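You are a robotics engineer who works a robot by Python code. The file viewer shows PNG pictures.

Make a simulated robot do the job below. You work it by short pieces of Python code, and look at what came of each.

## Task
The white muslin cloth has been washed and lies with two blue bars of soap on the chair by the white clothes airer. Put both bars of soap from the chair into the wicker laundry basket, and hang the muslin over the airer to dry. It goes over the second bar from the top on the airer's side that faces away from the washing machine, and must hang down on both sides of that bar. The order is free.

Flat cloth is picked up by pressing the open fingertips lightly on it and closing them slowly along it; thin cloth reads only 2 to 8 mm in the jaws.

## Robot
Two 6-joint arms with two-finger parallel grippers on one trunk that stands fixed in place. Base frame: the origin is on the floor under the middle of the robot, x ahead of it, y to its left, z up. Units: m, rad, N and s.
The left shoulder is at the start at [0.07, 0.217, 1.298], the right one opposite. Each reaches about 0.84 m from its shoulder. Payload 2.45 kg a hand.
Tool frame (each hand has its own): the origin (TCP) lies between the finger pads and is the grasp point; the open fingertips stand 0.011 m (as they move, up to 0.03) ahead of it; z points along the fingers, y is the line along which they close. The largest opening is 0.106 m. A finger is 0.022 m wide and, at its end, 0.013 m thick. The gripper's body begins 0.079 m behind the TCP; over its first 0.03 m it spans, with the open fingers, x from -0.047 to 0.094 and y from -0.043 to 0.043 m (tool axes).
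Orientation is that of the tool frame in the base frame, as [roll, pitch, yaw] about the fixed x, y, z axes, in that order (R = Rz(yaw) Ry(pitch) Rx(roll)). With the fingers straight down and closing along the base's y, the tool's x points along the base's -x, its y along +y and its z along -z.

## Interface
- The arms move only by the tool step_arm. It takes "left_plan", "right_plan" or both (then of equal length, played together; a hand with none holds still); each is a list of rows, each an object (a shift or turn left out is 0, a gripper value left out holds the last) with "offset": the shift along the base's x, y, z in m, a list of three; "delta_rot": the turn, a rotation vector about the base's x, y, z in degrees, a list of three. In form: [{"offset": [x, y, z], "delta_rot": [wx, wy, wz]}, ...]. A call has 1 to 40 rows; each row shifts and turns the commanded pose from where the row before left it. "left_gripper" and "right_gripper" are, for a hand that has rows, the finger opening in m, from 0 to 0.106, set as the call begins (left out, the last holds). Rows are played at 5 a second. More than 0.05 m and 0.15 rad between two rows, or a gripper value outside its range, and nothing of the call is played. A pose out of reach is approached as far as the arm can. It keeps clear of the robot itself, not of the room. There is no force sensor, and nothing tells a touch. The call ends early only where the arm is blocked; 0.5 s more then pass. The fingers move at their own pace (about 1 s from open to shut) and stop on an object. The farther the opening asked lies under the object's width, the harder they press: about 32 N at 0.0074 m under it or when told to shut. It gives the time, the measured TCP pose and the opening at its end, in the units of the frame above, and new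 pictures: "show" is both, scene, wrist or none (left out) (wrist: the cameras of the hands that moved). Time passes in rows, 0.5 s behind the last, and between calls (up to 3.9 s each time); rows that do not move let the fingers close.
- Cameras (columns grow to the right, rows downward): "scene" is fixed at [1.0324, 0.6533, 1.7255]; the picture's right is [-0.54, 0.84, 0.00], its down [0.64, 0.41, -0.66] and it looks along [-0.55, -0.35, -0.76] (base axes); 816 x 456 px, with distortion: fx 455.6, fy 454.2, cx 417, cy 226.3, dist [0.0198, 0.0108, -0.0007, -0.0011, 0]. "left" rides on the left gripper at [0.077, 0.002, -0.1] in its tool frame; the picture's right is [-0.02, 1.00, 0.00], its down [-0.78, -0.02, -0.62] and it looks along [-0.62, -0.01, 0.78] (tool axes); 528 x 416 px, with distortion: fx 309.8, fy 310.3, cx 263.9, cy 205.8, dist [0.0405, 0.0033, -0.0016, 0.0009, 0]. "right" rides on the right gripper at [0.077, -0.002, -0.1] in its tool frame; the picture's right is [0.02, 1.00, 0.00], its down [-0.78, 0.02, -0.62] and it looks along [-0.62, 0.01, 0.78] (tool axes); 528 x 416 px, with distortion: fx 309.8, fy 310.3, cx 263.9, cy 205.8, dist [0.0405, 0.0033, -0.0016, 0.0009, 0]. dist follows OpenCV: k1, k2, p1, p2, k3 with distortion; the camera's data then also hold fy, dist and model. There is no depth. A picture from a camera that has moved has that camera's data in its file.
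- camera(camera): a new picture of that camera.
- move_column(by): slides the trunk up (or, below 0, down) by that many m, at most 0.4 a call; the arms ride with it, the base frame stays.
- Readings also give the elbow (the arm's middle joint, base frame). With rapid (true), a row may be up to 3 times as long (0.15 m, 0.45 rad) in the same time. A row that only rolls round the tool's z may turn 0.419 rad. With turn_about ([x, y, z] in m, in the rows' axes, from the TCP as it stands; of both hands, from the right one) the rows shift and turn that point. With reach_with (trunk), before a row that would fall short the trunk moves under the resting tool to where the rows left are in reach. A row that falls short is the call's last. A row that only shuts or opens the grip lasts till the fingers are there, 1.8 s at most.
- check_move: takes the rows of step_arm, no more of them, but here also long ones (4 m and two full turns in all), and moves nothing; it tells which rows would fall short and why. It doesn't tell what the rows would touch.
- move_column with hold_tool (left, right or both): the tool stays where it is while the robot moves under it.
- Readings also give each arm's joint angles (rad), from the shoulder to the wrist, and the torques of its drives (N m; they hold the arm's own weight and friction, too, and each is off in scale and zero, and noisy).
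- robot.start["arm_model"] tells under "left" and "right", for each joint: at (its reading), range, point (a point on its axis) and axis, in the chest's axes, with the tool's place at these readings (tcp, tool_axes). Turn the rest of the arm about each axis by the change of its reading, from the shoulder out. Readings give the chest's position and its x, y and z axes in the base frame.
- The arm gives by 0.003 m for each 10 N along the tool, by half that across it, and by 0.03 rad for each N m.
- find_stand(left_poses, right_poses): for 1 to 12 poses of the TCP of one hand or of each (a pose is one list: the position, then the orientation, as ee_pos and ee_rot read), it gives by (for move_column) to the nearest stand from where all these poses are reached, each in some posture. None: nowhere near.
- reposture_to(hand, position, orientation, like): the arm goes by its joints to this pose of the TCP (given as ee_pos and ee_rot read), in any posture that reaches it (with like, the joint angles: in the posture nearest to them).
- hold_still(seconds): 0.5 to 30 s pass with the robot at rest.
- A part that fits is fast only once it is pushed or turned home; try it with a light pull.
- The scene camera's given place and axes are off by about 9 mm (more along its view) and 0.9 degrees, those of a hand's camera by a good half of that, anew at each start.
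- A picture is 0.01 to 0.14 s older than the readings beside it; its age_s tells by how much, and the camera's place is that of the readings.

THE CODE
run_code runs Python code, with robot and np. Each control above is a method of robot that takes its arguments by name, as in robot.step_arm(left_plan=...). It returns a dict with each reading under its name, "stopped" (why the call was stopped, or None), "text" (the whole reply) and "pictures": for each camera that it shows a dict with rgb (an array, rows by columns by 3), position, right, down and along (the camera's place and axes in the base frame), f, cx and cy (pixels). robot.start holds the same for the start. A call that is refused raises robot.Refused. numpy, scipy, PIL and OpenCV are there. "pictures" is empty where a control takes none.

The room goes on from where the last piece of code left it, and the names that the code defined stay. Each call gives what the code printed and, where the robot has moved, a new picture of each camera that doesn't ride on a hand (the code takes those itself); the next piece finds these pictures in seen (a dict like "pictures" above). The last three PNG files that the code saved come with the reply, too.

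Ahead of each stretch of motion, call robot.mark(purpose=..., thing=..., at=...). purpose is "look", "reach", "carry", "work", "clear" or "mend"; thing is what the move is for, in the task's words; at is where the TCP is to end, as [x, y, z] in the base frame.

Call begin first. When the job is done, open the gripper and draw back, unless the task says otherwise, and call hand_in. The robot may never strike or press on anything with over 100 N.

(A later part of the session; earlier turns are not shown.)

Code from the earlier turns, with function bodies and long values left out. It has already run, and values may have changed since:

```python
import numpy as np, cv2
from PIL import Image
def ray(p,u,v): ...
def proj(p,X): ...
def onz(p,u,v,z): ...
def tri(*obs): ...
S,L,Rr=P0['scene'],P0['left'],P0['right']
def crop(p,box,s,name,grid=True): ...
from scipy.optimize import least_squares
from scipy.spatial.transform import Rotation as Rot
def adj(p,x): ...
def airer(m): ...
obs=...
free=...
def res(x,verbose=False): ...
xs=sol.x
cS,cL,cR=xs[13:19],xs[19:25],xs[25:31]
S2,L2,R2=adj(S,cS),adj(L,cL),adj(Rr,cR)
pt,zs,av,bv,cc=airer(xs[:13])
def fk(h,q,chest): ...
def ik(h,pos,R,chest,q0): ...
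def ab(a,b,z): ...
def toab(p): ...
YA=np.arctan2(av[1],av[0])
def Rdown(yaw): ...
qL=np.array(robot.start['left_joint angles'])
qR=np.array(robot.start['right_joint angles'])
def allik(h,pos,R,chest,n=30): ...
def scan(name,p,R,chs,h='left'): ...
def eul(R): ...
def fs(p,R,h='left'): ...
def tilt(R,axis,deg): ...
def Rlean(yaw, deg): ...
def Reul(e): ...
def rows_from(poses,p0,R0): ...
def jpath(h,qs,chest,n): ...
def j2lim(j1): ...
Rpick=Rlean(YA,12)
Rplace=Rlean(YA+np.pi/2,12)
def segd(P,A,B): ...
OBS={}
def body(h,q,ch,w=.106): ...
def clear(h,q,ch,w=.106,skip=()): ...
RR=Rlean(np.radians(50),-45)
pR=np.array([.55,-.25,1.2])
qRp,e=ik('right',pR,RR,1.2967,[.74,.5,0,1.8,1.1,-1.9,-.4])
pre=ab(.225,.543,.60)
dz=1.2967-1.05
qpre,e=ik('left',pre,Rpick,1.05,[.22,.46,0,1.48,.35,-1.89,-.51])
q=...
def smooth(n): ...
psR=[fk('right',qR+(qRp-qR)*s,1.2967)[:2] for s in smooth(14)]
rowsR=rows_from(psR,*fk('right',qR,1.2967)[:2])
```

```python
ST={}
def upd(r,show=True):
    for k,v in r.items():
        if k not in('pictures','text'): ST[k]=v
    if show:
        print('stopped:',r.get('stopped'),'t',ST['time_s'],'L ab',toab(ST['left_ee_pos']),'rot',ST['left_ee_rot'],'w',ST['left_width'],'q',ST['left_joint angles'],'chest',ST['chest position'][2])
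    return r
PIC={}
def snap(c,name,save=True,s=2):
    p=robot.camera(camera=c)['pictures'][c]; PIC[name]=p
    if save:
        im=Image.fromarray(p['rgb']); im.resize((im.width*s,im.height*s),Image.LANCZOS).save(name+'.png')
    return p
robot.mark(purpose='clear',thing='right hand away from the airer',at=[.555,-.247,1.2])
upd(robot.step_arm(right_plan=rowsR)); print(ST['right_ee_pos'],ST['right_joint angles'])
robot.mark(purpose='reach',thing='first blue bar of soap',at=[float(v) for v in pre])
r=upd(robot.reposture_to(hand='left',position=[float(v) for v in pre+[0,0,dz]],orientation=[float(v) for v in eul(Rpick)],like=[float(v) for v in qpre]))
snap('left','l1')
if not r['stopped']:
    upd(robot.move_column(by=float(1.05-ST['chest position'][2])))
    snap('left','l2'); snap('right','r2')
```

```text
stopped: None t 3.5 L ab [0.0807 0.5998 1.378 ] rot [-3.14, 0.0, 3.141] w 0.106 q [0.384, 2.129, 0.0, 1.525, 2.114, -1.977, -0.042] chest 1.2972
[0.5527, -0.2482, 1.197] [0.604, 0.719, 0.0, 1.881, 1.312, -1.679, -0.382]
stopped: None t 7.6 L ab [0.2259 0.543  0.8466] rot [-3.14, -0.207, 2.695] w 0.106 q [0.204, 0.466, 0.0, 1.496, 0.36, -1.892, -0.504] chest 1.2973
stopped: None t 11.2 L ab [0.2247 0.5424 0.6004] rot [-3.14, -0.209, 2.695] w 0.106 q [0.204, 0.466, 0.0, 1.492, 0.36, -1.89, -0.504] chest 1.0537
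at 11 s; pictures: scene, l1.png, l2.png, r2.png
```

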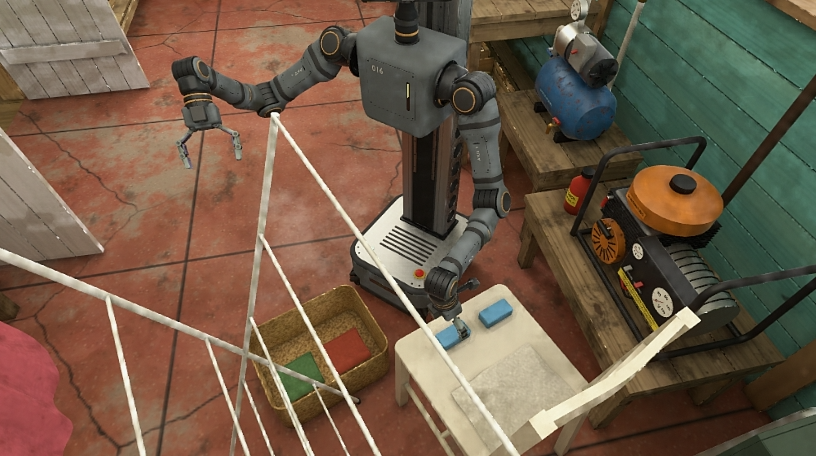

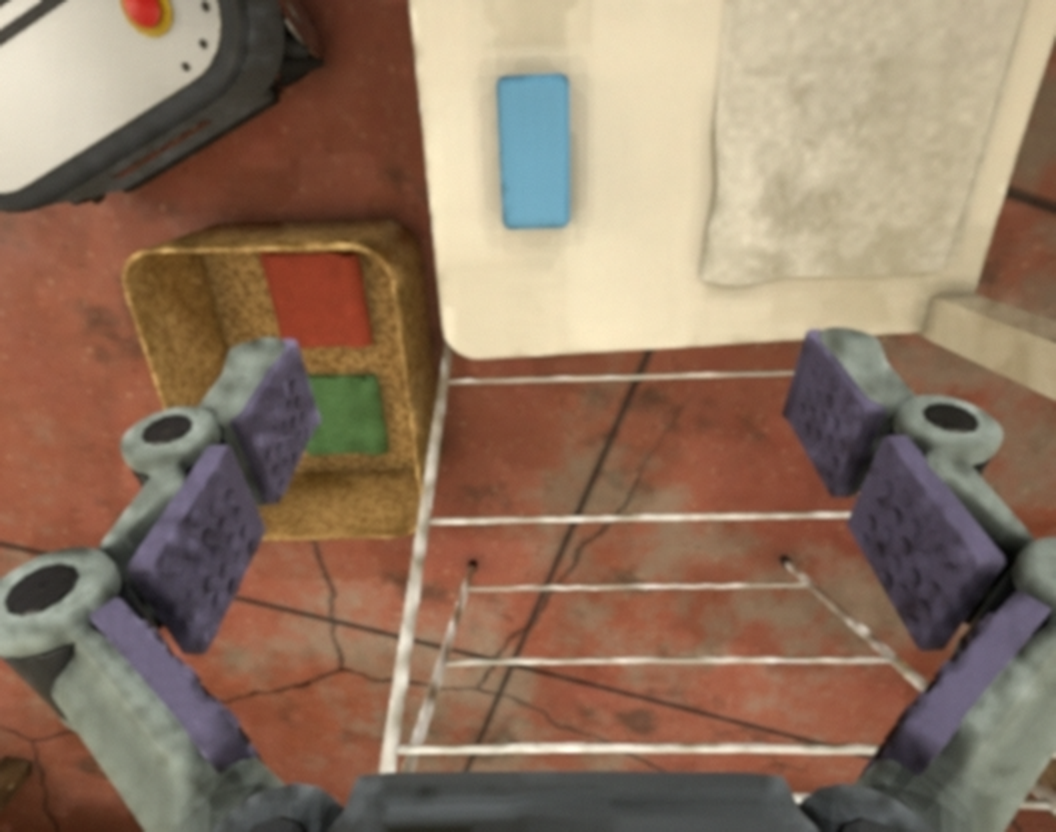

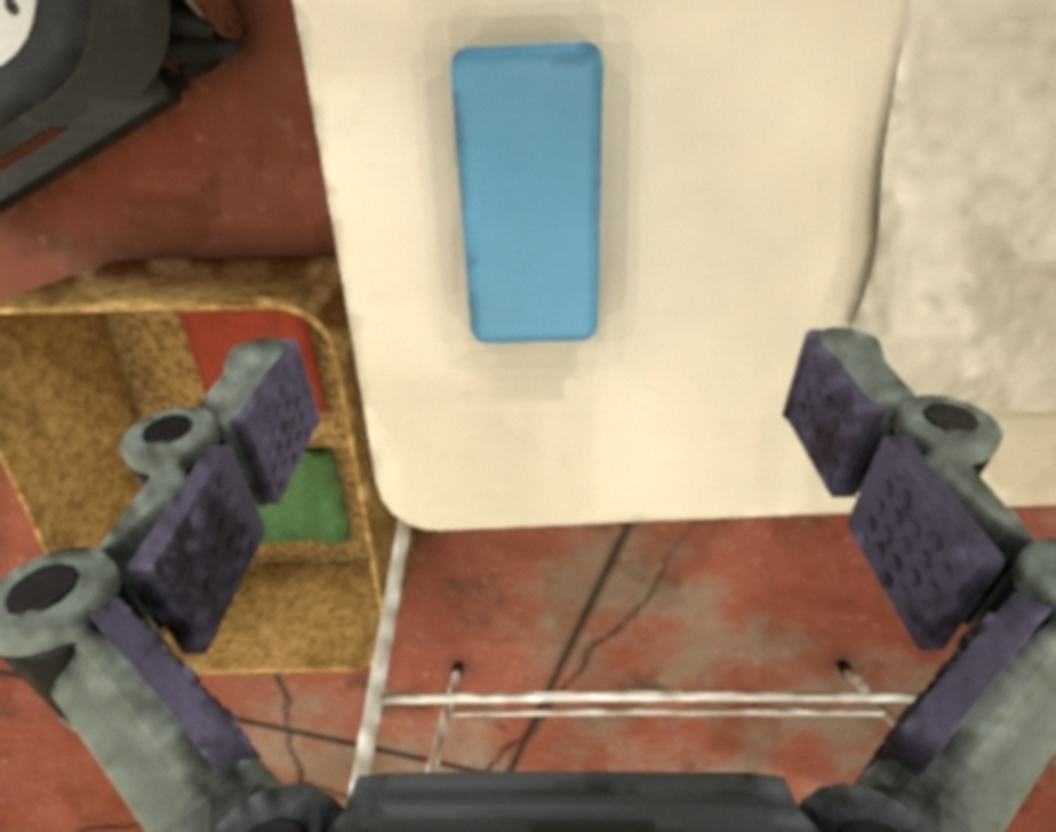

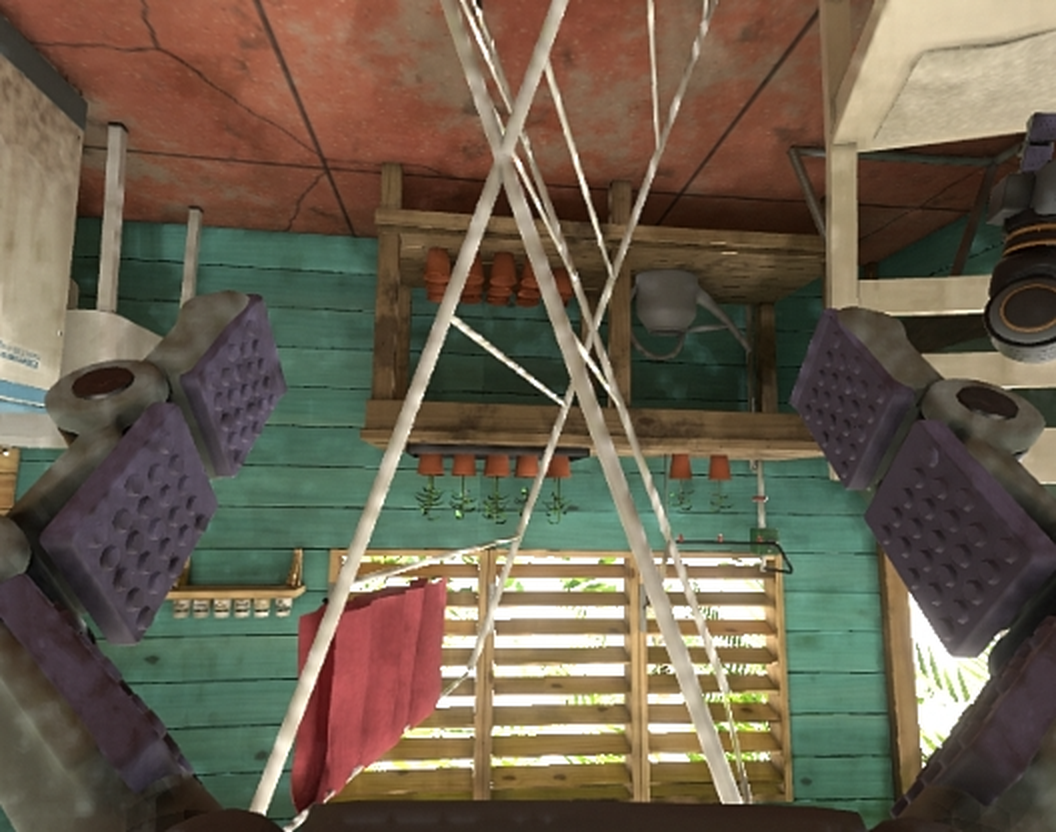

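```python
l1,l2=adj(PIC['l1'],cL),adj(PIC['l2'],cL)
def bluebox(p):
    a=p['rgb'].astype(int); m=((a[...,2]-a[...,0])>30)&(a[...,2]>120)&(a[...,1]>a[...,0]+20)
    n,lab,st,ce=cv2.connectedComponentsWithStats(m.astype(np.uint8)); return [(np.argwhere(lab==i)[:,::-1]) for i in range(1,n) if st[i,4]>150]
def soapfit(p,z):
    out=[]
    for px in bluebox(p):
        m=np.zeros(p['rgb'].shape[:2],np.uint8); m[px[:,1],px[:,0]]=1
        c=cv2.findContours(m,cv2.RETR_EXTERNAL,cv2.CHAIN_APPROX_NONE)[0][0][:,0]
        W=toab(np.array([onz(p,u,v,z) for u,v in c]))[:,:2]
        (ca,cb),(w,h),an=cv2.minAreaRect((W*1000).astype(np.float32)); out.append(np.round([ca,cb,w,h,an],1))
    return out
for z in (.47,.475,.48,.485): print(z,soapfit(L2,z),soapfit(l1,z),soapfit(l2,z))
def T(*o): X,e=tri(*o); return toab(X),e
print('seat corner',T((l1,226,175),(l2,195,257),(L2,193.5,75.5),(S2,397,343)))
print('cloth corner',T((l1,352,140),(L2,260,88),(S2,452,393)), T((l1,472,134),(L2,309,114)))
print('green corner',T((l1,188,187),(l2,166,224),(L2,155,70)),T((l1,194,226),(l2,174,270),(L2,149,101)))
print('red corner',T((l1,185.5,173),(L2,156.5,57)))
for z in (.16,.18,.2,.22):
    print(z,'rim near',toab(onz(l1,140,123,z)),toab(onz(l2,80,153,z)),toab(onz(L2,140,8,z)),toab(onz(S2,370,313,z)),'\n   rim left',toab(onz(l1,202,180,z)),toab(onz(l2,179,230,z)),toab(onz(L2,171.5,55,z)),toab(onz(S2,350,372,z)))
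crop(PIC['l1'],(50,100,240,280),6,'a.png')
```

```text
0.47 [array([204.4, 541.7,  99.3,  47. ,   0.3])] [array([203.3, 540. , 100.5,  49.7,   0.3])] [array([203.7, 541.2, 104.7,  51.5,   0.3])]
0.475 [array([203.4, 541.8,  98.8,  46.8,   0.3])] [array([203. , 540. ,  99.5,  49.2,   0.3])] [array([203. , 541.3, 102.5,  50.5,   0.3])]
0.48 [array([202.4, 541.9,  98.3,  46.6,   0.3])] [array([202.6, 540.1,  98.5,  48.7,   0.3])] [array([202.3, 541.4, 100.4,  49.4,   0.3])]
0.485 [array([201.4, 542. ,  97.8,  46.3,   0.3])] [array([202.3, 540.1,  97.5,  48.2,   0.3])] [array([201.6, 541.5,  98.3,  48.4,   0.3])]
seat corner (array([0.3558, 0.4709, 0.4596]), [0.005, 0.0062, 0.0082, 0.0045])
cloth corner (array([0.3047, 0.6812, 0.458 ]), [0.0055, 0.0068, 0.0059]) (array([0.3086, 0.8625, 0.4642]), [0.0119, 0.0119])
green corner (array([0.5575, 0.2735, 0.0269]), [0.0032, 0.0031, 0.0051]) (array([0.7075, 0.2722, 0.0221]), [0.0023, 0.005, 0.0069])
red corner (array([0.4891, 0.284 , 0.0787]), [0.0012, 0.0012])
0.16 rim near [0.3248 0.2113 0.16  ] [0.3274 0.1936 0.16  ] [0.3256 0.2162 0.16  ] [0.3072 0.1784 0.16  ] 
   rim left [0.4821 0.3511 0.16  ] [0.4945 0.3503 0.16  ] [0.4286 0.3517 0.16  ] [0.4807 0.3497 0.16  ]
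0.18 rim near [0.3209 0.2196 0.18  ] [0.3217 0.2062 0.18  ] [0.3207 0.2215 0.18  ] [0.3116 0.1893 0.18  ] 
   rim left [0.4743 0.3559 0.18  ] [0.4828 0.3573 0.18  ] [0.4222 0.355  0.18  ] [0.4829 0.3585 0.18  ]
0.2 rim near [0.3171 0.2279 0.2   ] [0.316  0.2189 0.2   ] [0.3159 0.2268 0.2   ] [0.316  0.2002 0.2   ] 
   rim left [0.4665 0.3607 0.2   ] [0.4711 0.3643 0.2   ] [0.4158 0.3582 0.2   ] [0.485  0.3672 0.2   ]
0.22 rim near [0.3132 0.2362 0.22  ] [0.3103 0.2315 0.22  ] [0.3111 0.2322 0.22  ] [0.3204 0.2111 0.22  ] 
   rim left [0.4588 0.3655 0.22  ] [0.4594 0.3713 0.22  ] [0.4094 0.3615 0.22  ] [0.4872 0.3759 0.22  ]
at 11 s; pictures: a.png
```

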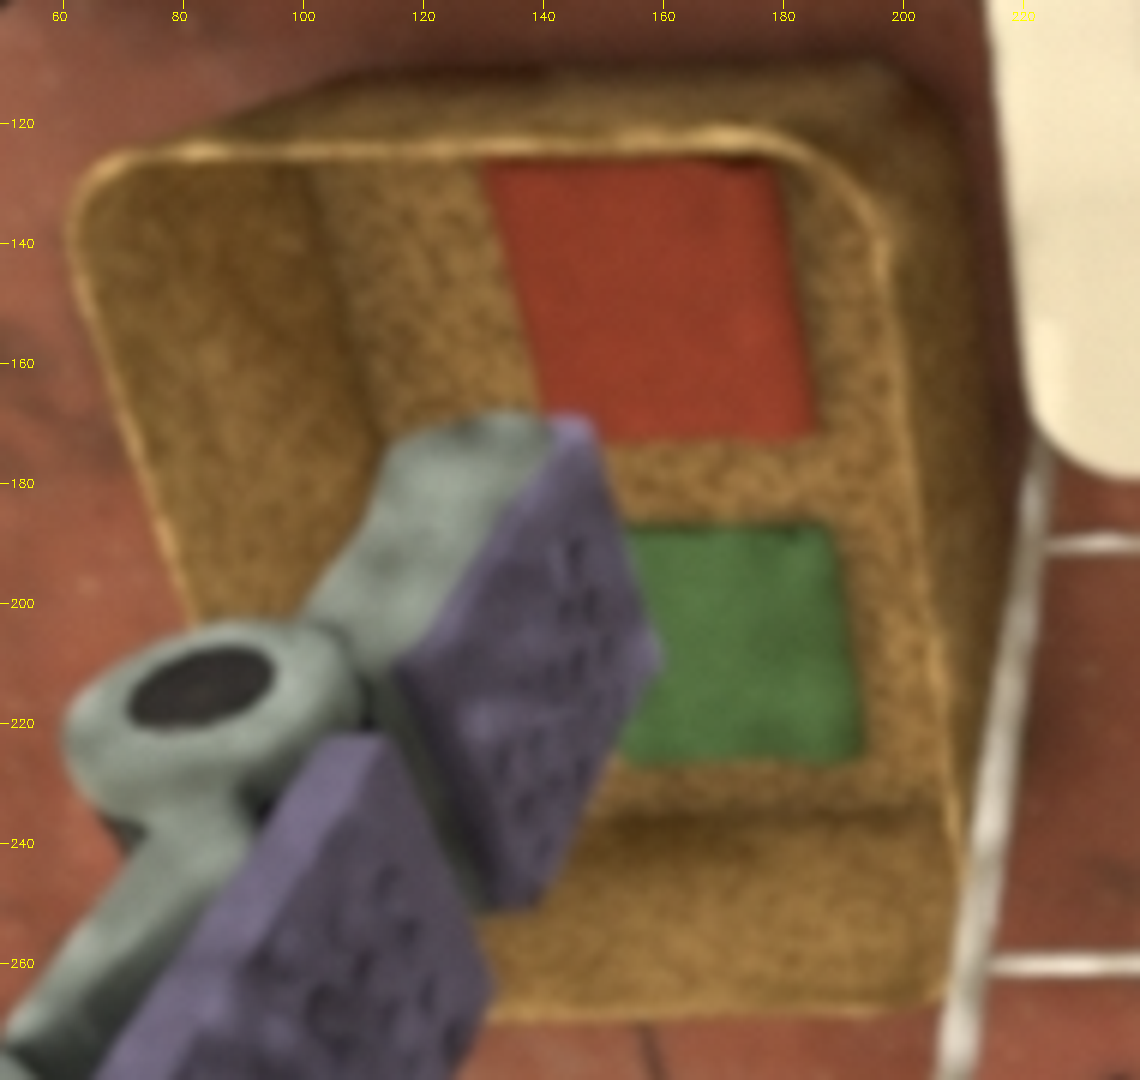

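```python
def cur(h='left'): return np.array(ST[h+'_ee_pos']),Reul(ST[h+'_ee_rot'])
p,R=cur()
for cam in (PIC['l2'],l2):
    print([proj(cam,p+R@[x,y,.011])[0].round(1) for y in (-.053,.053) for x in (.011,-.011)])
X=onz(S2,487.5,323.5,.486)
for h in (.02,.025,.03,.035): print(h,proj(S2,X-[0,0,h]))
# seat plane from its edges in three left pictures
def edge_pts(p,segs):
    g=p['rgb'].astype(float); g=g[...,1]; out=[]
    for (u0,v0),(u1,v1) in segs:
        d=np.array([u1-u0,v1-v0],float); n=np.array([-d[1],d[0]])/np.linalg.norm(d)
        for s in np.linspace(0,1,8):
            c=np.array([u0,v0])+d*s; ts=np.arange(-6,6.01,.25); P=c+ts[:,None]*n
            from scipy.ndimage import map_coordinates
            v=map_coordinates(g,[P[:,1],P[:,0]],order=1); mid=(v[:4].mean()+v[-4:].mean())/2
            i=np.argmin(np.abs(v-mid)); out.append(P[i])
    return np.array(out)
E={'far':[(L2,[((210,84),(295,118))]),(l1,[((250,179),(400,170))]),(l2,[((225,264),(410,257))])],
   'front':[(L2,[((206,5),(193,55))]),(l1,[((205,5),(212,100))]),(l2,[((148,10),(168,125))])]}
for k,v in E.items():
    pts=[(c,edge_pts(c,s)) for c,s in v]
    for z in (.44,.45,.46,.47):
        print(k,z,[toab(np.array([onz(c,u,w,z) for u,w in P]))[:,0 if k=='far' else 1].mean().round(4) for c,P in pts])
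from scipy.spatial.transform import Slerp
def path(way,step=.035,rstep=.11,start=None,h='left',ease=True):
    """way: list of (pos,R); rounded corners, near-even speed"""
    p0,R0=start if start else cur(h)
    P=np.array([p0]+[w[0] for w in way]); Rs=Rot.from_matrix([R0]+[w[1] for w in way])
    L=np.maximum(np.linalg.norm(np.diff(P,axis=0),axis=1)/step,(Rs[1:]*Rs[:-1].inv()).magnitude()/rstep)+1e-6
    t=np.r_[0,np.cumsum(L)]; n=max(2,int(np.ceil(t[-1]*(1.2 if ease else 1))))
    s=np.linspace(0,1,n+1)[1:]
    if ease: s=.55*s+.45*(3*s**2-2*s**3)
    ts=np.clip(s*t[-1],0,t[-1]); sl=Slerp(t,Rs)
    return [(np.array([np.interp(x,t,P[:,i]) for i in range(3)]),sl(x).as_matrix()) for x in ts]
def rows(way,**k):
    st=k.get('start') or cur(k.get('h','left')); return rows_from(path(way,**k),*st)
g1=ab(.202,.541,.492)
for b in (.25,.26,.27):
  for zrel in (.50,.51,.52,.53):
    way=[(g1,Rpick),(ab(.22,.535,.56),Rpick),(ab(.40,.40,.56),Rlean(YA+1.,12)),(ab(.487,b,zrel),Rplace)]
    print(b,zrel,robot.check_move(left_plan=rows(way))['text'][:130])
```

```text
[array([131.9, 165.9]), array([145.9, 207.5]), array([389.1, 160.8]), array([377.9, 203.4])]
[array([138.8, 169.3]), array([152.1, 209.9]), array([392.5, 164.1]), array([381.4, 206. ])]
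0.02 [[486.6758 326.7199]]
0.025 [[486.4735 327.5106]]
0.03 [[486.2723 328.2971]]
0.035 [[486.0722 329.0794]]
far 0.44 [np.float64(0.3663), np.float64(0.3664), np.float64(0.3714)]
far 0.45 [np.float64(0.3629), np.float64(0.3626), np.float64(0.364)]
far 0.46 [np.float64(0.3594), np.float64(0.3589), np.float64(0.3567)]
far 0.47 [np.float64(0.356), np.float64(0.3551), np.float64(0.3494)]
front 0.44 [np.float64(0.4569), np.float64(0.4539), np.float64(0.4549)]
front 0.45 [np.float64(0.4579), np.float64(0.4556), np.float64(0.4582)]
front 0.46 [np.float64(0.459), np.float64(0.4573), np.float64(0.4615)]
front 0.47 [np.float64(0.4601), np.float64(0.4591), np.float64(0.4648)]
0.25 0.5 every row is in reach
0.25 0.51 every row is in reach
0.25 0.52 every row is in reach
0.25 0.53 left hand would fall short: row 24 (row 24: the arm would meet the robot's body; short by 0.01 m and 0.035 rad; no clear posture r
0.26 0.5 every row is in reach
0.26 0.51 every row is in reach
0.26 0.52 every row is in reach
0.26 0.53 every row is in reach
0.27 0.5 every row is in reach
0.27 0.51 every row is in reach
0.27 0.52 every row is in reach
0.27 0.53 every row is in reach
at 11 s; pictures: scene
```

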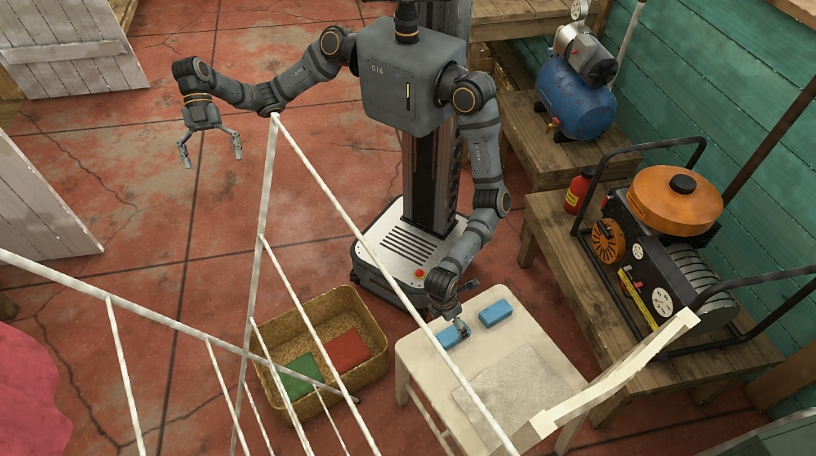

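```python
RAW={'S':(S,0),'L':(L,1),'R':(Rr,2),'l1':(PIC['l1'],1),'l2':(PIC['l2'],1),'r2':(PIC['r2'],2)}
obs2=obs+[('l1','B',-1,'f',236,282.5),('l1','B',1,'f',392.5,279.5),('l2','B',-1,'f',229,333),('l2','B',1,'f',421,332.5),
 ('l1','A',-1,0,221.5,191),('l1','A',-1,1,212,261),('l1','A',-1,2,195.5,375),('l1','B',-1,0,232,295),('l1','B',1,0,403.5,292.5),('l1','B',-1,1,221,331.5),('l2','A',-1,1,187.5,350),('l2','B',-1,0,224,356.5),
 ('r2','A',-1,'x',251.5,78),('r2','A',1,'x',295,174),('r2','A',-1,3,224,157),('r2','A',1,3,283.5,203),('r2','A',-1,4,170,295),('r2','A',1,4,259,269.5)]
pL0,RL0=np.array(robot.start['left_ee_pos']),Reul(robot.start['left_ee_rot']); pR0,RR0=np.array(robot.start['right_ee_pos']),Reul(robot.start['right_ee_rot'])
pads={'L':(pL0,RL0,[(149,171),(160,209),(405,167),(392,207)]),'R':(pR0,RR0,[(131,148.5),(143.5,195),(411,156),(395,201)])}
def res2(x,verbose=False):
    cams={k:adj(p,x[13+6*i:19+6*i]) for k,(p,i) in RAW.items()}
    pt_,zs_,a,b,c=airer(x[:13]); r=[]
    for cn,fr,sd,i,u,v in obs2:
        z=0.008 if i=='f' else x[5] if i=='x' else zs_[i]
        e=proj(cams[cn],pt_(fr,sd,z))[0]-[u,v]; r+=list(e/1.2)
        if verbose and np.abs(e).max()>1.8: print(cn,fr,sd,i,e)
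    for j,o in enumerate(free):
        for cn,u,v in o:
            e=proj(cams[cn],x[31+3*j:34+3*j])[0]-[u,v]; r+=list(e/2)
    for cn,(p,R,uv) in pads.items():
        e=proj(cams[cn],[p+R@[xx,y,x[-1]] for y in (-.053,.053) for xx in (x[-2],-x[-2])])-np.array(uv); r+=list(e.ravel()/2)
        if verbose: print(cn,e.ravel())
    r+=list(x[13:16]/[.006,.006,.009])+list(x[16:19]/np.radians(.55))
    for i in (19,25): r+=list(x[i:i+3]/.0035)+list(x[i+3:i+6]/np.radians(.4))
    r+=[x[12]/.01,(x[-1]-.010)/.002,(x[-2]-.0105)/.001]
    return np.array(r)
sol=least_squares(res2,np.r_[xs,.011,.011],loss='soft_l1'); xs2=sol.x; print(xs2[:13],xs2[-2:]); print(xs2[13:31].reshape(3,6)); res2(xs2,True)
cS,cL,cR=xs2[13:19],xs2[19:25],xs2[25:31]
S2,L2,l1,l2=adj(S,cS),adj(L,cL),adj(PIC['l1'],cL),adj(PIC['l2'],cL)
pt2,zs2,*_=airer(xs2[:13])
for i in (3,4,5): print(i,toab(pt2('B',-1,zs2[i])),toab(pt2('B',1,zs2[i])))
for z in (.48,.485,.49): print(z,soapfit(L2,z),soapfit(l1,z),soapfit(l2,z))
E={'far':[(L2,[((210,84),(295,118))]),(l1,[((250,179),(400,170))]),(l2,[((225,264),(410,257))])],
   'front':[(L2,[((206,5),(193,55))]),(l1,[((205,5),(212,100))]),(l2,[((148,10),(168,125))])]}
for k,v in E.items():
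    pts=[(c,edge_pts(c,s)) for c,s in v]
    for z in (.45,.46):
        print(k,z,[toab(np.array([onz(c,u,w,z) for u,w in P]))[:,0 if k=='far' else 1].mean().round(4) for c,P in pts])
for z in (.2,): print('rim left',toab(onz(l1,202,180,z)),toab(onz(l2,179,230,z)),toab(onz(L2,171.5,55,z)),toab(onz(S2,350,372,z)))
```

```text
[ 0.9542  0.3159 -0.4401  0.242   0.5957  0.6847  0.1231  0.3556  0.5883
  0.8212  1.0566  1.2938 -0.0013] [0.0106 0.0099]
[[-0.0023 -0.0052  0.0041 -0.0006  0.0123 -0.0014]
 [-0.0036 -0.0003 -0.002   0.0047 -0.008   0.    ]
 [-0.0039  0.0053  0.0105  0.0101  0.0095 -0.0016]]
R A -1 4 [-0.0203  1.8637]
r2 A 1 x [ 1.0714 -8.7884]
r2 A -1 4 [ 2.7283 -1.4088]
L [ 0.1162  0.3786  0.8943  1.5715 -0.9407 -1.0387  0.1127 -0.6025]
R [-0.1428  1.1154 -0.476   0.4116  0.0945 -0.2261 -0.2116 -0.7503]
3 [0.6788 0.3985 0.8212] [0.6763 0.9917 0.8212]
4 [0.5956 0.3982 1.0566] [0.5932 0.9913 1.0566]
5 [0.5118 0.3978 1.2938] [0.5093 0.991  1.2938]
0.48 [array([201.8, 539.1,  98.3,  46.6,   0.2])] [array([201.9, 537.6,  98.6,  48.8,   0.3])] [array([202.1, 538.8, 100.6,  49.5,   0.3])]
0.485 [array([200.8, 539.2,  97.8,  46.3,   0.2])] [array([201.6, 537.6,  97.6,  48.3,   0.3])] [array([201.4, 538.9,  98.4,  48.5,   0.3])]
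0.49 [array([199.8, 539.3,  97.3,  46.1,   0.2])] [array([201.3, 537.6,  96.5,  47.8,   0.3])] [array([200.7, 539. ,  96.3,  47.4,   0.3])]
far 0.45 [np.float64(0.3621), np.float64(0.3619), np.float64(0.3639)]
far 0.46 [np.float64(0.3587), np.float64(0.3582), np.float64(0.3565)]
front 0.45 [np.float64(0.455), np.float64(0.453), np.float64(0.4555)]
front 0.46 [np.float64(0.4561), np.float64(0.4547), np.float64(0.4587)]
rim left [0.4652 0.3582 0.2   ] [0.4702 0.3617 0.2   ] [0.4145 0.3552 0.2   ] [0.4823 0.3615 0.2   ]
at 11 s; pictures: none, as the robot has not moved
```

```python
def fl(v): return [float(x) for x in v]
Z={'offset':[0,0,0]}
g1=ab(.204,.539,.491)
robot.mark(purpose='reach',thing='first blue bar of soap',at=fl(g1))
upd(robot.step_arm(left_plan=rows([(g1,Rpick)],step=.02),left_gripper=.075))
snap('left','l3'); PIC['l3']['tool']=cur()+(ST['left_width'],)
r=upd(robot.step_arm(left_plan=[Z],left_gripper=.040))
snap('left','l4'); PIC['l4']['tool']=cur()+(ST['left_width'],)
print(ST['left_joint torques'])
```

```text
stopped: None t 13.0 L ab [0.2055 0.5384 0.4894] rot [-3.141, -0.211, 2.697] w 0.0747 q [0.171, 0.377, 0.0, 1.206, 0.262, -1.578, -0.571] chest 1.0537
stopped: None t 14.2 L ab [0.2055 0.5385 0.4897] rot [-3.141, -0.213, 2.697] w 0.05 q [0.173, 0.377, 0.0, 1.206, 0.262, -1.58, -0.571] chest 1.0537
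[11.64, 6.57, -0.22, 7.27, -0.26, -0.26, 0.02]
at 14 s; pictures: scene, l3.png, l4.png
```

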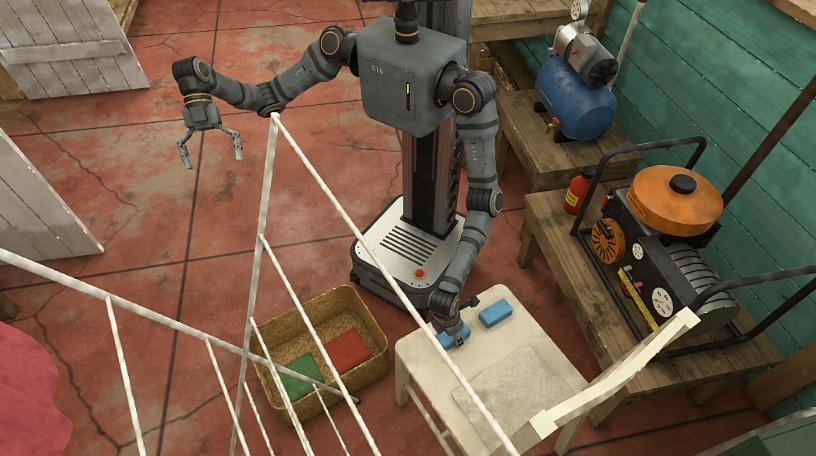

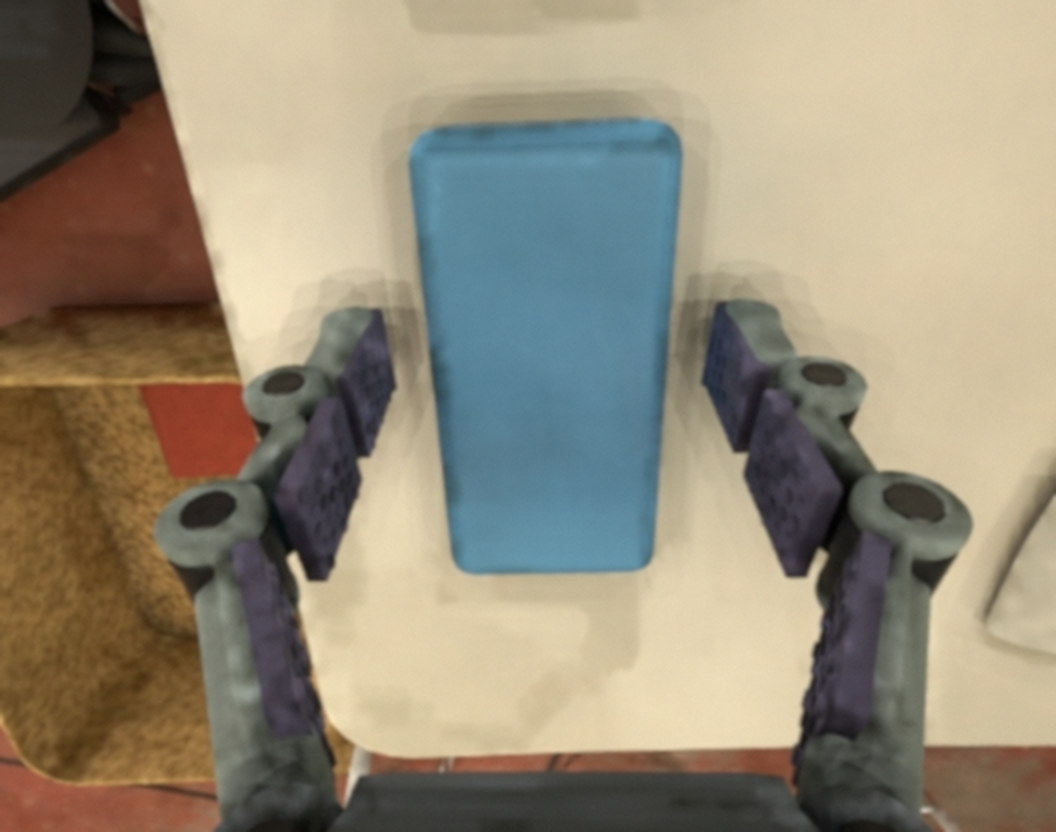

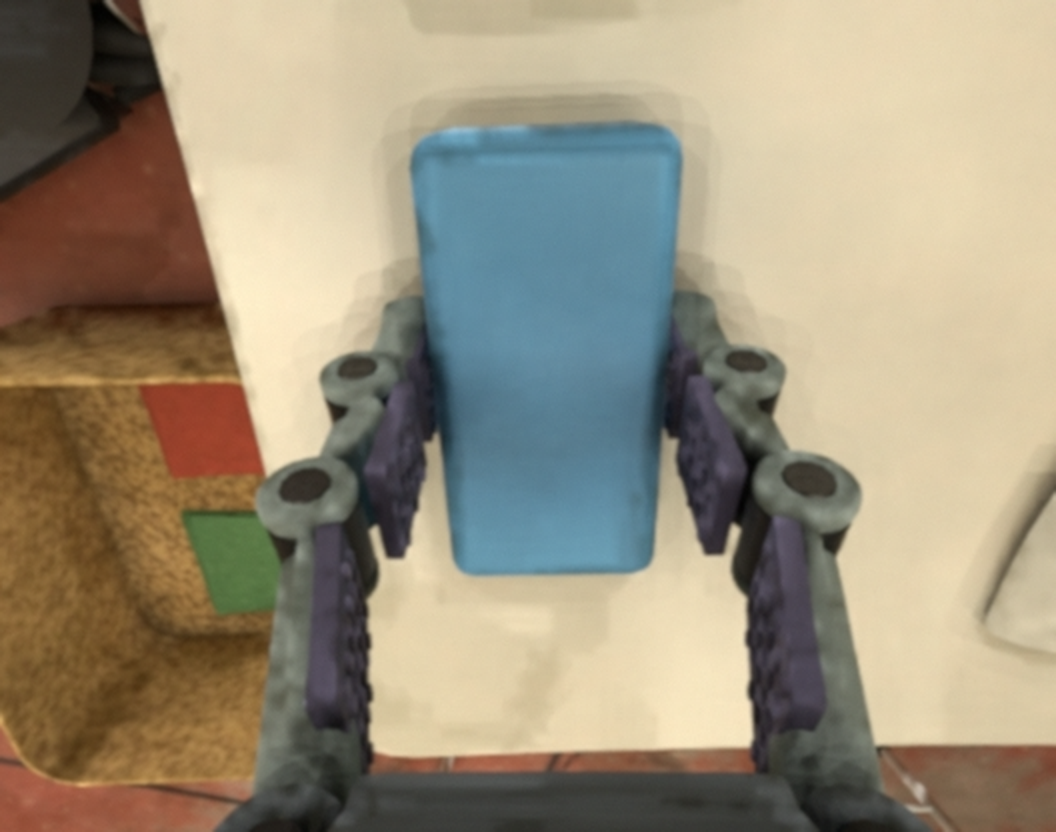

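```python
zg1=cur()[0][2]
b1=ab(.49,.258,.512)
way=[(ab(.215,.537,.545),Rpick),(ab(.30,.48,.565),Rlean(YA+.45,12)),(ab(.41,.38,.555),Rlean(YA+1.05,12)),(b1,Rplace)]
rw=rows(way); c=robot.check_move(left_plan=rw)['text']; print(len(rw),c)
q,e=ik('left',b1,Rplace,1.0537,[.6,-.2,0,.7,0,-1.3,1.5]); print(q,[clear('left',q,ch,.05) for ch in (1.05,.9,.8,.7,.6)])
if c.startswith('every'):
    robot.mark(purpose='carry',thing='first blue bar of soap into the wicker basket',at=fl(ab(.49,.258,.062)))
    r=upd(robot.step_arm(left_plan=rw)); snap('left','l5')
    if not r['stopped'] and ST['left_width']>.045:
        upd(robot.move_column(by=-.22)); snap('left','l6')
```

```text
20 every row is in reach
[ 0.8103 -0.2524  0.      0.3363  0.0315 -1.2164  1.304 ] [('postA-1', 0.161), ('postA-1', 0.119), ('postA-1', 0.095), ('postA-1', 0.076), ('postA-1', 0.059)]
stopped: None t 19.6 L ab [0.4874 0.2596 0.513 ] rot [3.138, -0.205, -2.012] w 0.05 q [0.707, -0.26, 0.0, 0.538, 0.002, -1.316, 1.306] chest 1.0513
stopped: None t 22.9 L ab [0.4873 0.2597 0.2949] rot [3.138, -0.205, -2.012] w 0.05 q [0.712, -0.26, 0.0, 0.531, 0.003, -1.316, 1.306] chest 0.8303
at 23 s; pictures: scene, l5.png, l6.png
```

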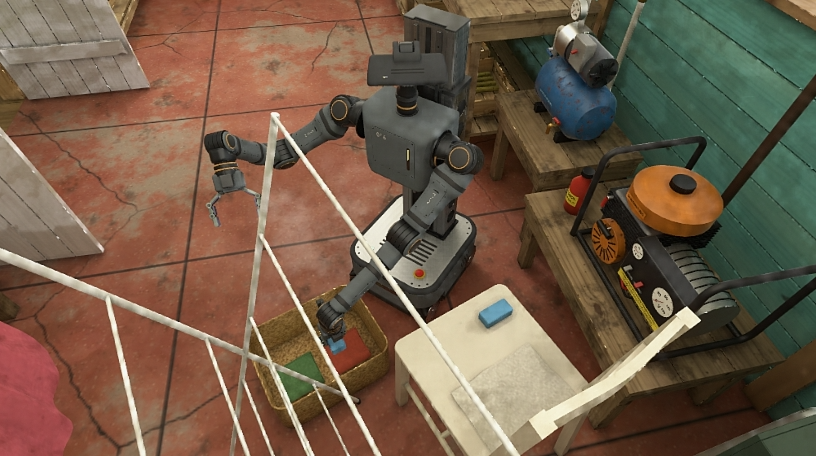

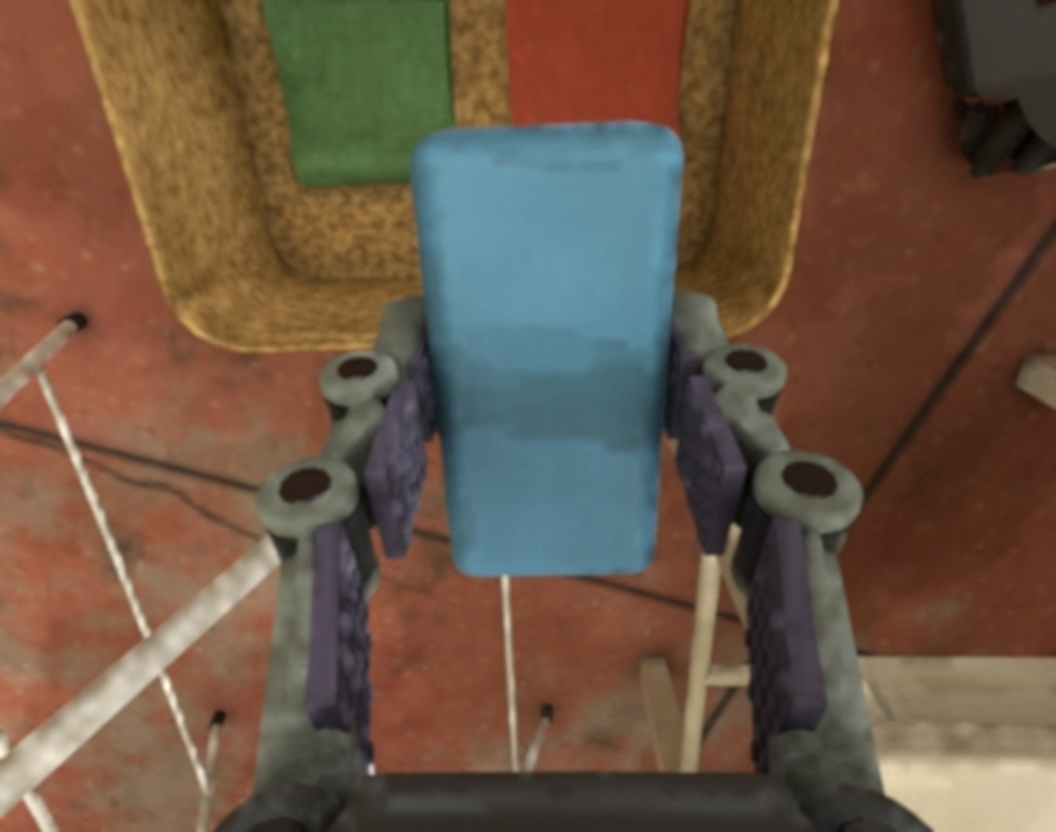

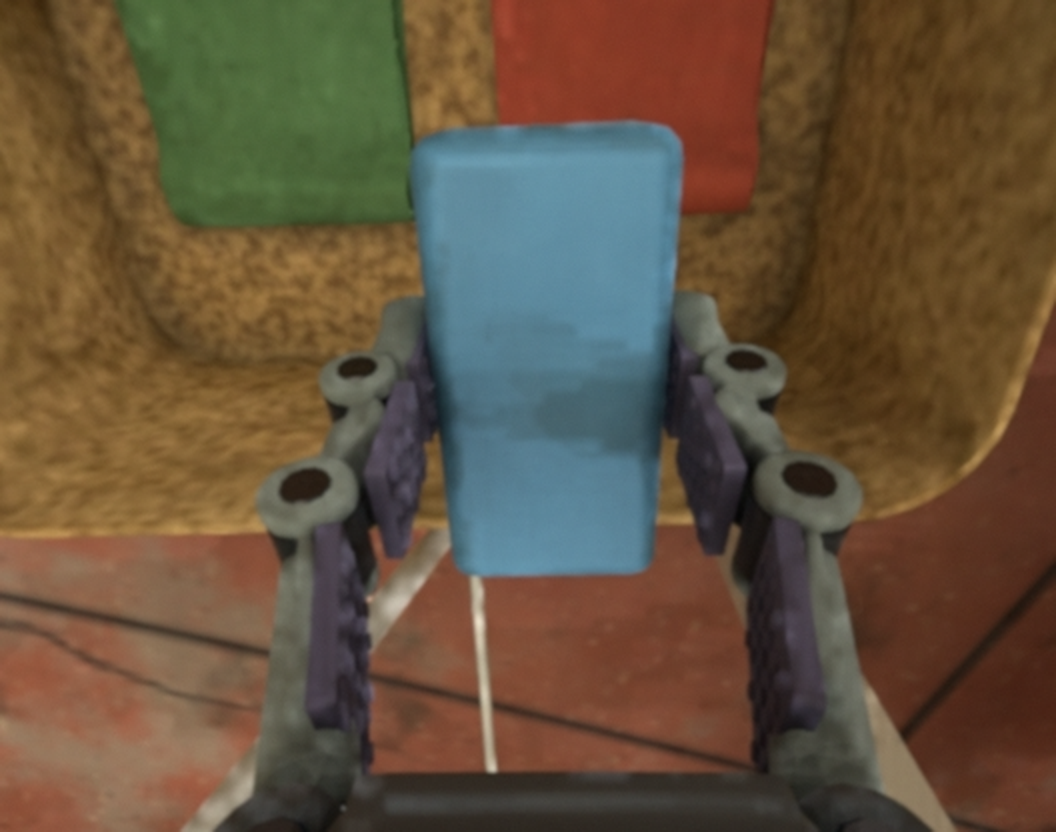

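```python
l5,l6=adj(PIC['l5'],cL),adj(PIC['l6'],cL)
print('green near-left',T((l5,150,92),(l6,90,112),(l1,194,226),(L2,149,101)))
def redmask(p):
    a=p['rgb'].astype(float); return (a[...,0]>1.9*a[...,1])&(a[...,0]>90)
for z in (.01,.02,.03,.04):
    print(z,'red edges a', [toab(onz(c,u,v,z))[0].round(4) for c,u,v in ((l5,254,30),(l5,341.5,30),(l6,248,30),(l6,382,30))],'S',toab(onz(S2,354,327,z)),toab(onz(S2,370,355,z)),'red b',toab(onz(l6,360,105,z))[1].round(4),toab(onz(l1,184,165,z))[1].round(4),'green b',toab(onz(l6,150,112,z))[1].round(4),toab(onz(l5,180,92,z))[1].round(4))
for z in (.18,.19,.2,.21): print(z,'rim b',toab(onz(l5,140,174,z))[1],toab(onz(l6,100,266,z))[1],'rim a',toab(onz(l5,408,50,z))[0],toab(onz(l6,520,165,z))[0])
print('floor edge',toab(onz(l6,140,183,.01)),toab(onz(l6,415,80,.01)))
crop(PIC['l6'],(200,0,440,140),5,'a.png')
```

```text
green near-left (array([0.709 , 0.269 , 0.0145]), [0.002, 0.0022, 0.0036, 0.0059])
0.01 red edges a [np.float64(0.5099), np.float64(0.3597), np.float64(0.5092), np.float64(0.3613)] S [0.3592 0.1135 0.01  ] [0.3623 0.2583 0.01  ] red b 0.2664 0.2605 green b 0.2697 0.2692
0.02 red edges a [np.float64(0.5095), np.float64(0.3618), np.float64(0.5087), np.float64(0.3645)] S [0.3608 0.1188 0.02  ] [0.364  0.2628 0.02  ] red b 0.2649 0.2634 green b 0.2681 0.2682
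0.03 red edges a [np.float64(0.5092), np.float64(0.3638), np.float64(0.5082), np.float64(0.3677)] S [0.3625 0.1241 0.03  ] [0.3656 0.2673 0.03  ] red b 0.2633 0.2664 green b 0.2664 0.2671
0.04 red edges a [np.float64(0.5088), np.float64(0.3659), np.float64(0.5077), np.float64(0.3709)] S [0.3642 0.1295 0.04  ] [0.3673 0.2718 0.04  ] red b 0.2618 0.2693 green b 0.2648 0.266
0.18 rim b 0.36800655005426 0.3765553892008864 rim a 0.30900956602908985 0.2999800762791468
0.19 rim b 0.3643359434637237 0.36904977595949084 rim a 0.31300251993805434 0.3081967817123335
0.2 rim b 0.36066533687318747 0.36154416271809536 rim a 0.3169954738470188 0.3164134871455201
0.21 rim b 0.3569947302826512 0.3540385494766998 rim a 0.32098842775598324 0.32463019257870673
floor edge [0.667  0.3642 0.01  ] [0.3148 0.2404 0.01  ]
at 23 s; pictures: a.png
```

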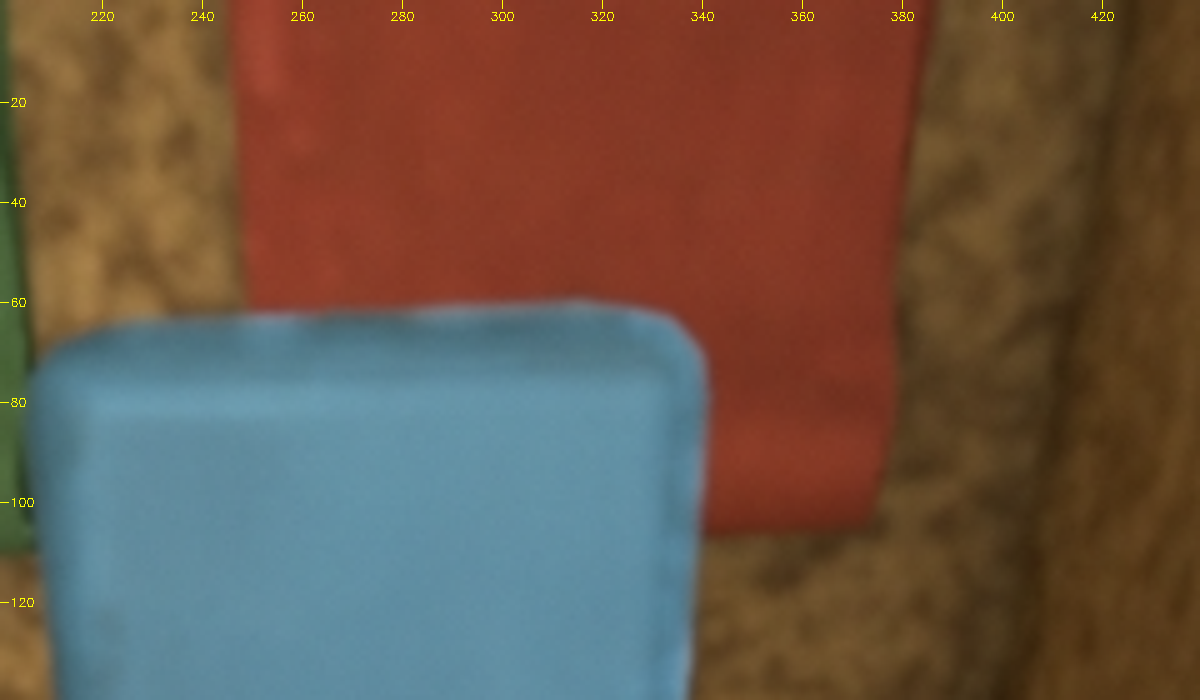

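```python
for db,dzz in ((-.016,-.012),(-.016,-.008),(-.02,-.012),(-.012,-.008)):
    d=ab(-.004,db,dzz); print(db,dzz,robot.check_move(left_plan=[{'offset':fl(d/2)}]*2)['text'][:150])
d=ab(-.004,-.016,-.012)
if robot.check_move(left_plan=[{'offset':fl(d/2)}]*2)['text'].startswith('every'):
    robot.mark(purpose='carry',thing='first blue bar of soap into the wicker basket',at=fl(ab(.484,.244,.063)))
    upd(robot.step_arm(left_plan=[{'offset':fl(d/2)}]*2)); print(ST['left_joint torques'])
    upd(robot.move_column(by=float(.066-ST['left_ee_pos'][2]))); print(ST['left_joint torques'])
    snap('left','l7')
```

```text
-0.016 -0.012 every row is in reach
-0.016 -0.008 every row is in reach
-0.02 -0.012 every row is in reach
-0.012 -0.008 every row is in reach
stopped: None t 23.7 L ab [0.484  0.2448 0.2818] rot [3.138, -0.205, -2.01] w 0.05 q [0.7, -0.279, 0.0, 0.504, -0.016, -1.276, 1.323] chest 0.8302
[16.85, -5.29, -0.19, 8.24, 0.48, -0.18, -0.03]
stopped: None t 26.9 L ab [0.4839 0.243  0.0668] rot [3.138, -0.205, -2.012] w 0.05 q [0.703, -0.279, 0.0, 0.496, -0.012, -1.271, 1.321] chest 0.6143
[17.54, -4.51, -0.2, 7.73, 0.43, -0.06, 0.01]
at 27 s; pictures: scene, l7.png
```

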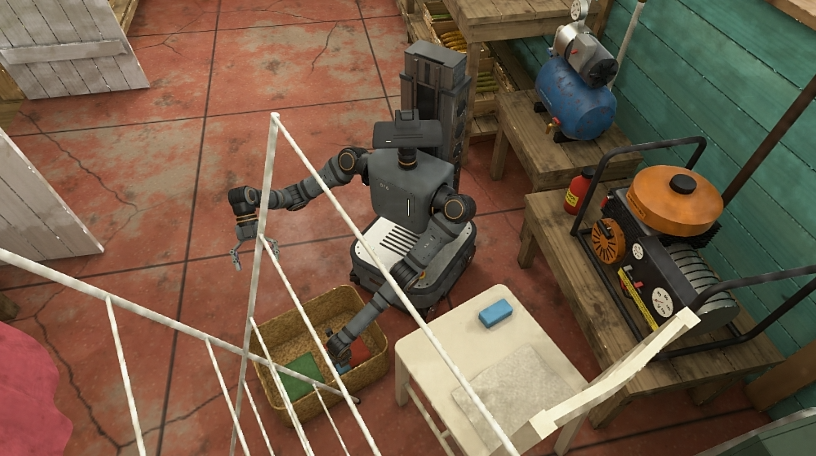

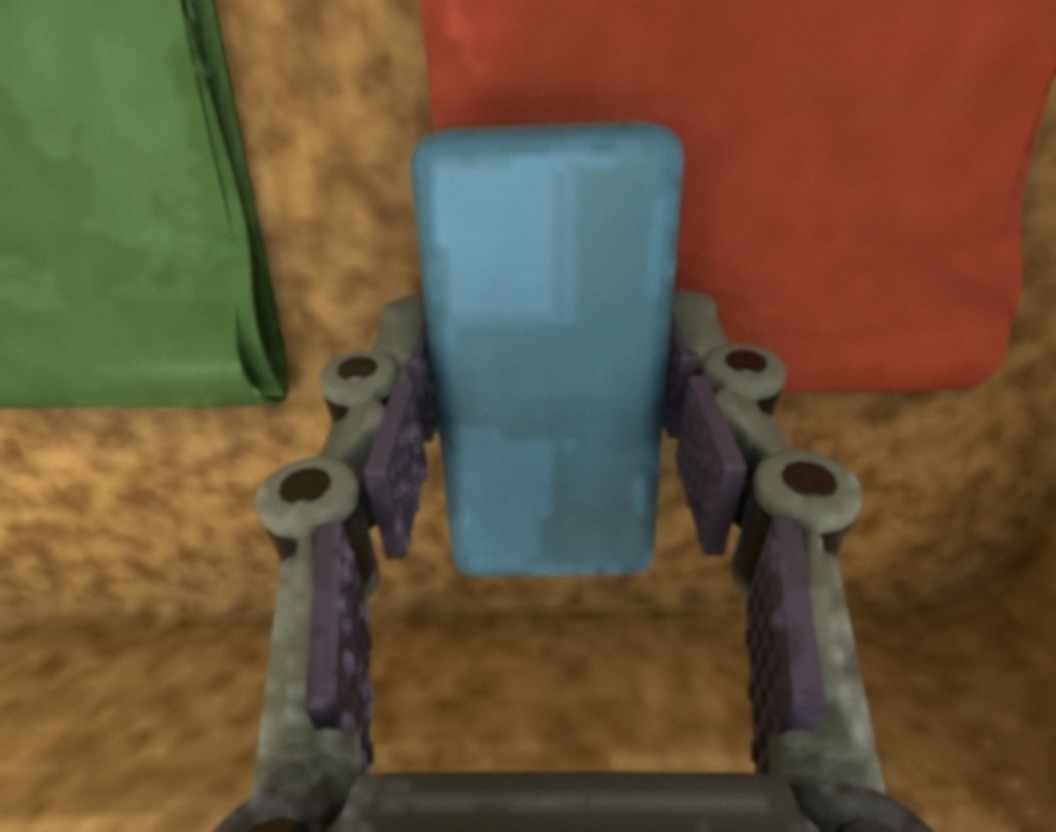

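```python
l7=adj(PIC['l7'],cL)
for z in (.01,.015,.02,.025,.03):
    print(z,'red near edge',toab(onz(l7,510,110,z))[:2],toab(onz(l6,378,75,z))[:2],'| red left edge',toab(onz(l7,440,196,z))[1].round(4),toab(onz(l6,355,106,z))[1].round(4),'| green',toab(onz(l7,60,203,z))[1].round(4),toab(onz(l6,150,112,z))[1].round(4))
```

```text
0.01 red near edge [0.359  0.2195] [0.3586 0.2335] | red left edge 0.2681 0.2674 | green 0.2684 0.2697
0.015 red near edge [0.3627 0.2186] [0.3602 0.2331] | red left edge 0.2657 0.2667 | green 0.266 0.2689
0.02 red near edge [0.3664 0.2177] [0.3618 0.2328] | red left edge 0.2634 0.2659 | green 0.2637 0.2681
0.025 red near edge [0.37   0.2167] [0.3634 0.2324] | red left edge 0.261 0.2651 | green 0.2613 0.2673
0.03 red near edge [0.3737 0.2158] [0.3651 0.232 ] | red left edge 0.2587 0.2643 | green 0.259 0.2664
at 27 s; pictures: none, as the robot has not moved
```

```python
upd(robot.move_column(by=-.012)); print(ST['left_joint torques'])
robot.mark(purpose='clear',thing='first blue bar of soap',at=fl(cur()[0]+[0,0,.4]))
upd(robot.step_arm(left_plan=[Z],left_gripper=.075)); print(ST['left_joint torques']); snap('left','l8')
```

```text
stopped: None t 27.8 L ab [0.4834 0.2437 0.0547] rot [3.138, -0.205, -2.012] w 0.05 q [0.707, -0.281, 0.0, 0.492, -0.014, -1.271, 1.323] chest 0.602
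[17.43, -4.45, -0.25, 7.71, 0.48, -0.06, 0.0]
stopped: None t 29.2 L ab [0.4841 0.2443 0.0534] rot [3.136, -0.205, -2.012] w 0.0752 q [0.719, -0.279, 0.0, 0.468, -0.01, -1.26, 1.325] chest 0.602
[16.71, -4.15, -0.18, 7.18, 0.4, -0.07, 0.05]
at 29 s; pictures: scene, l8.png
```

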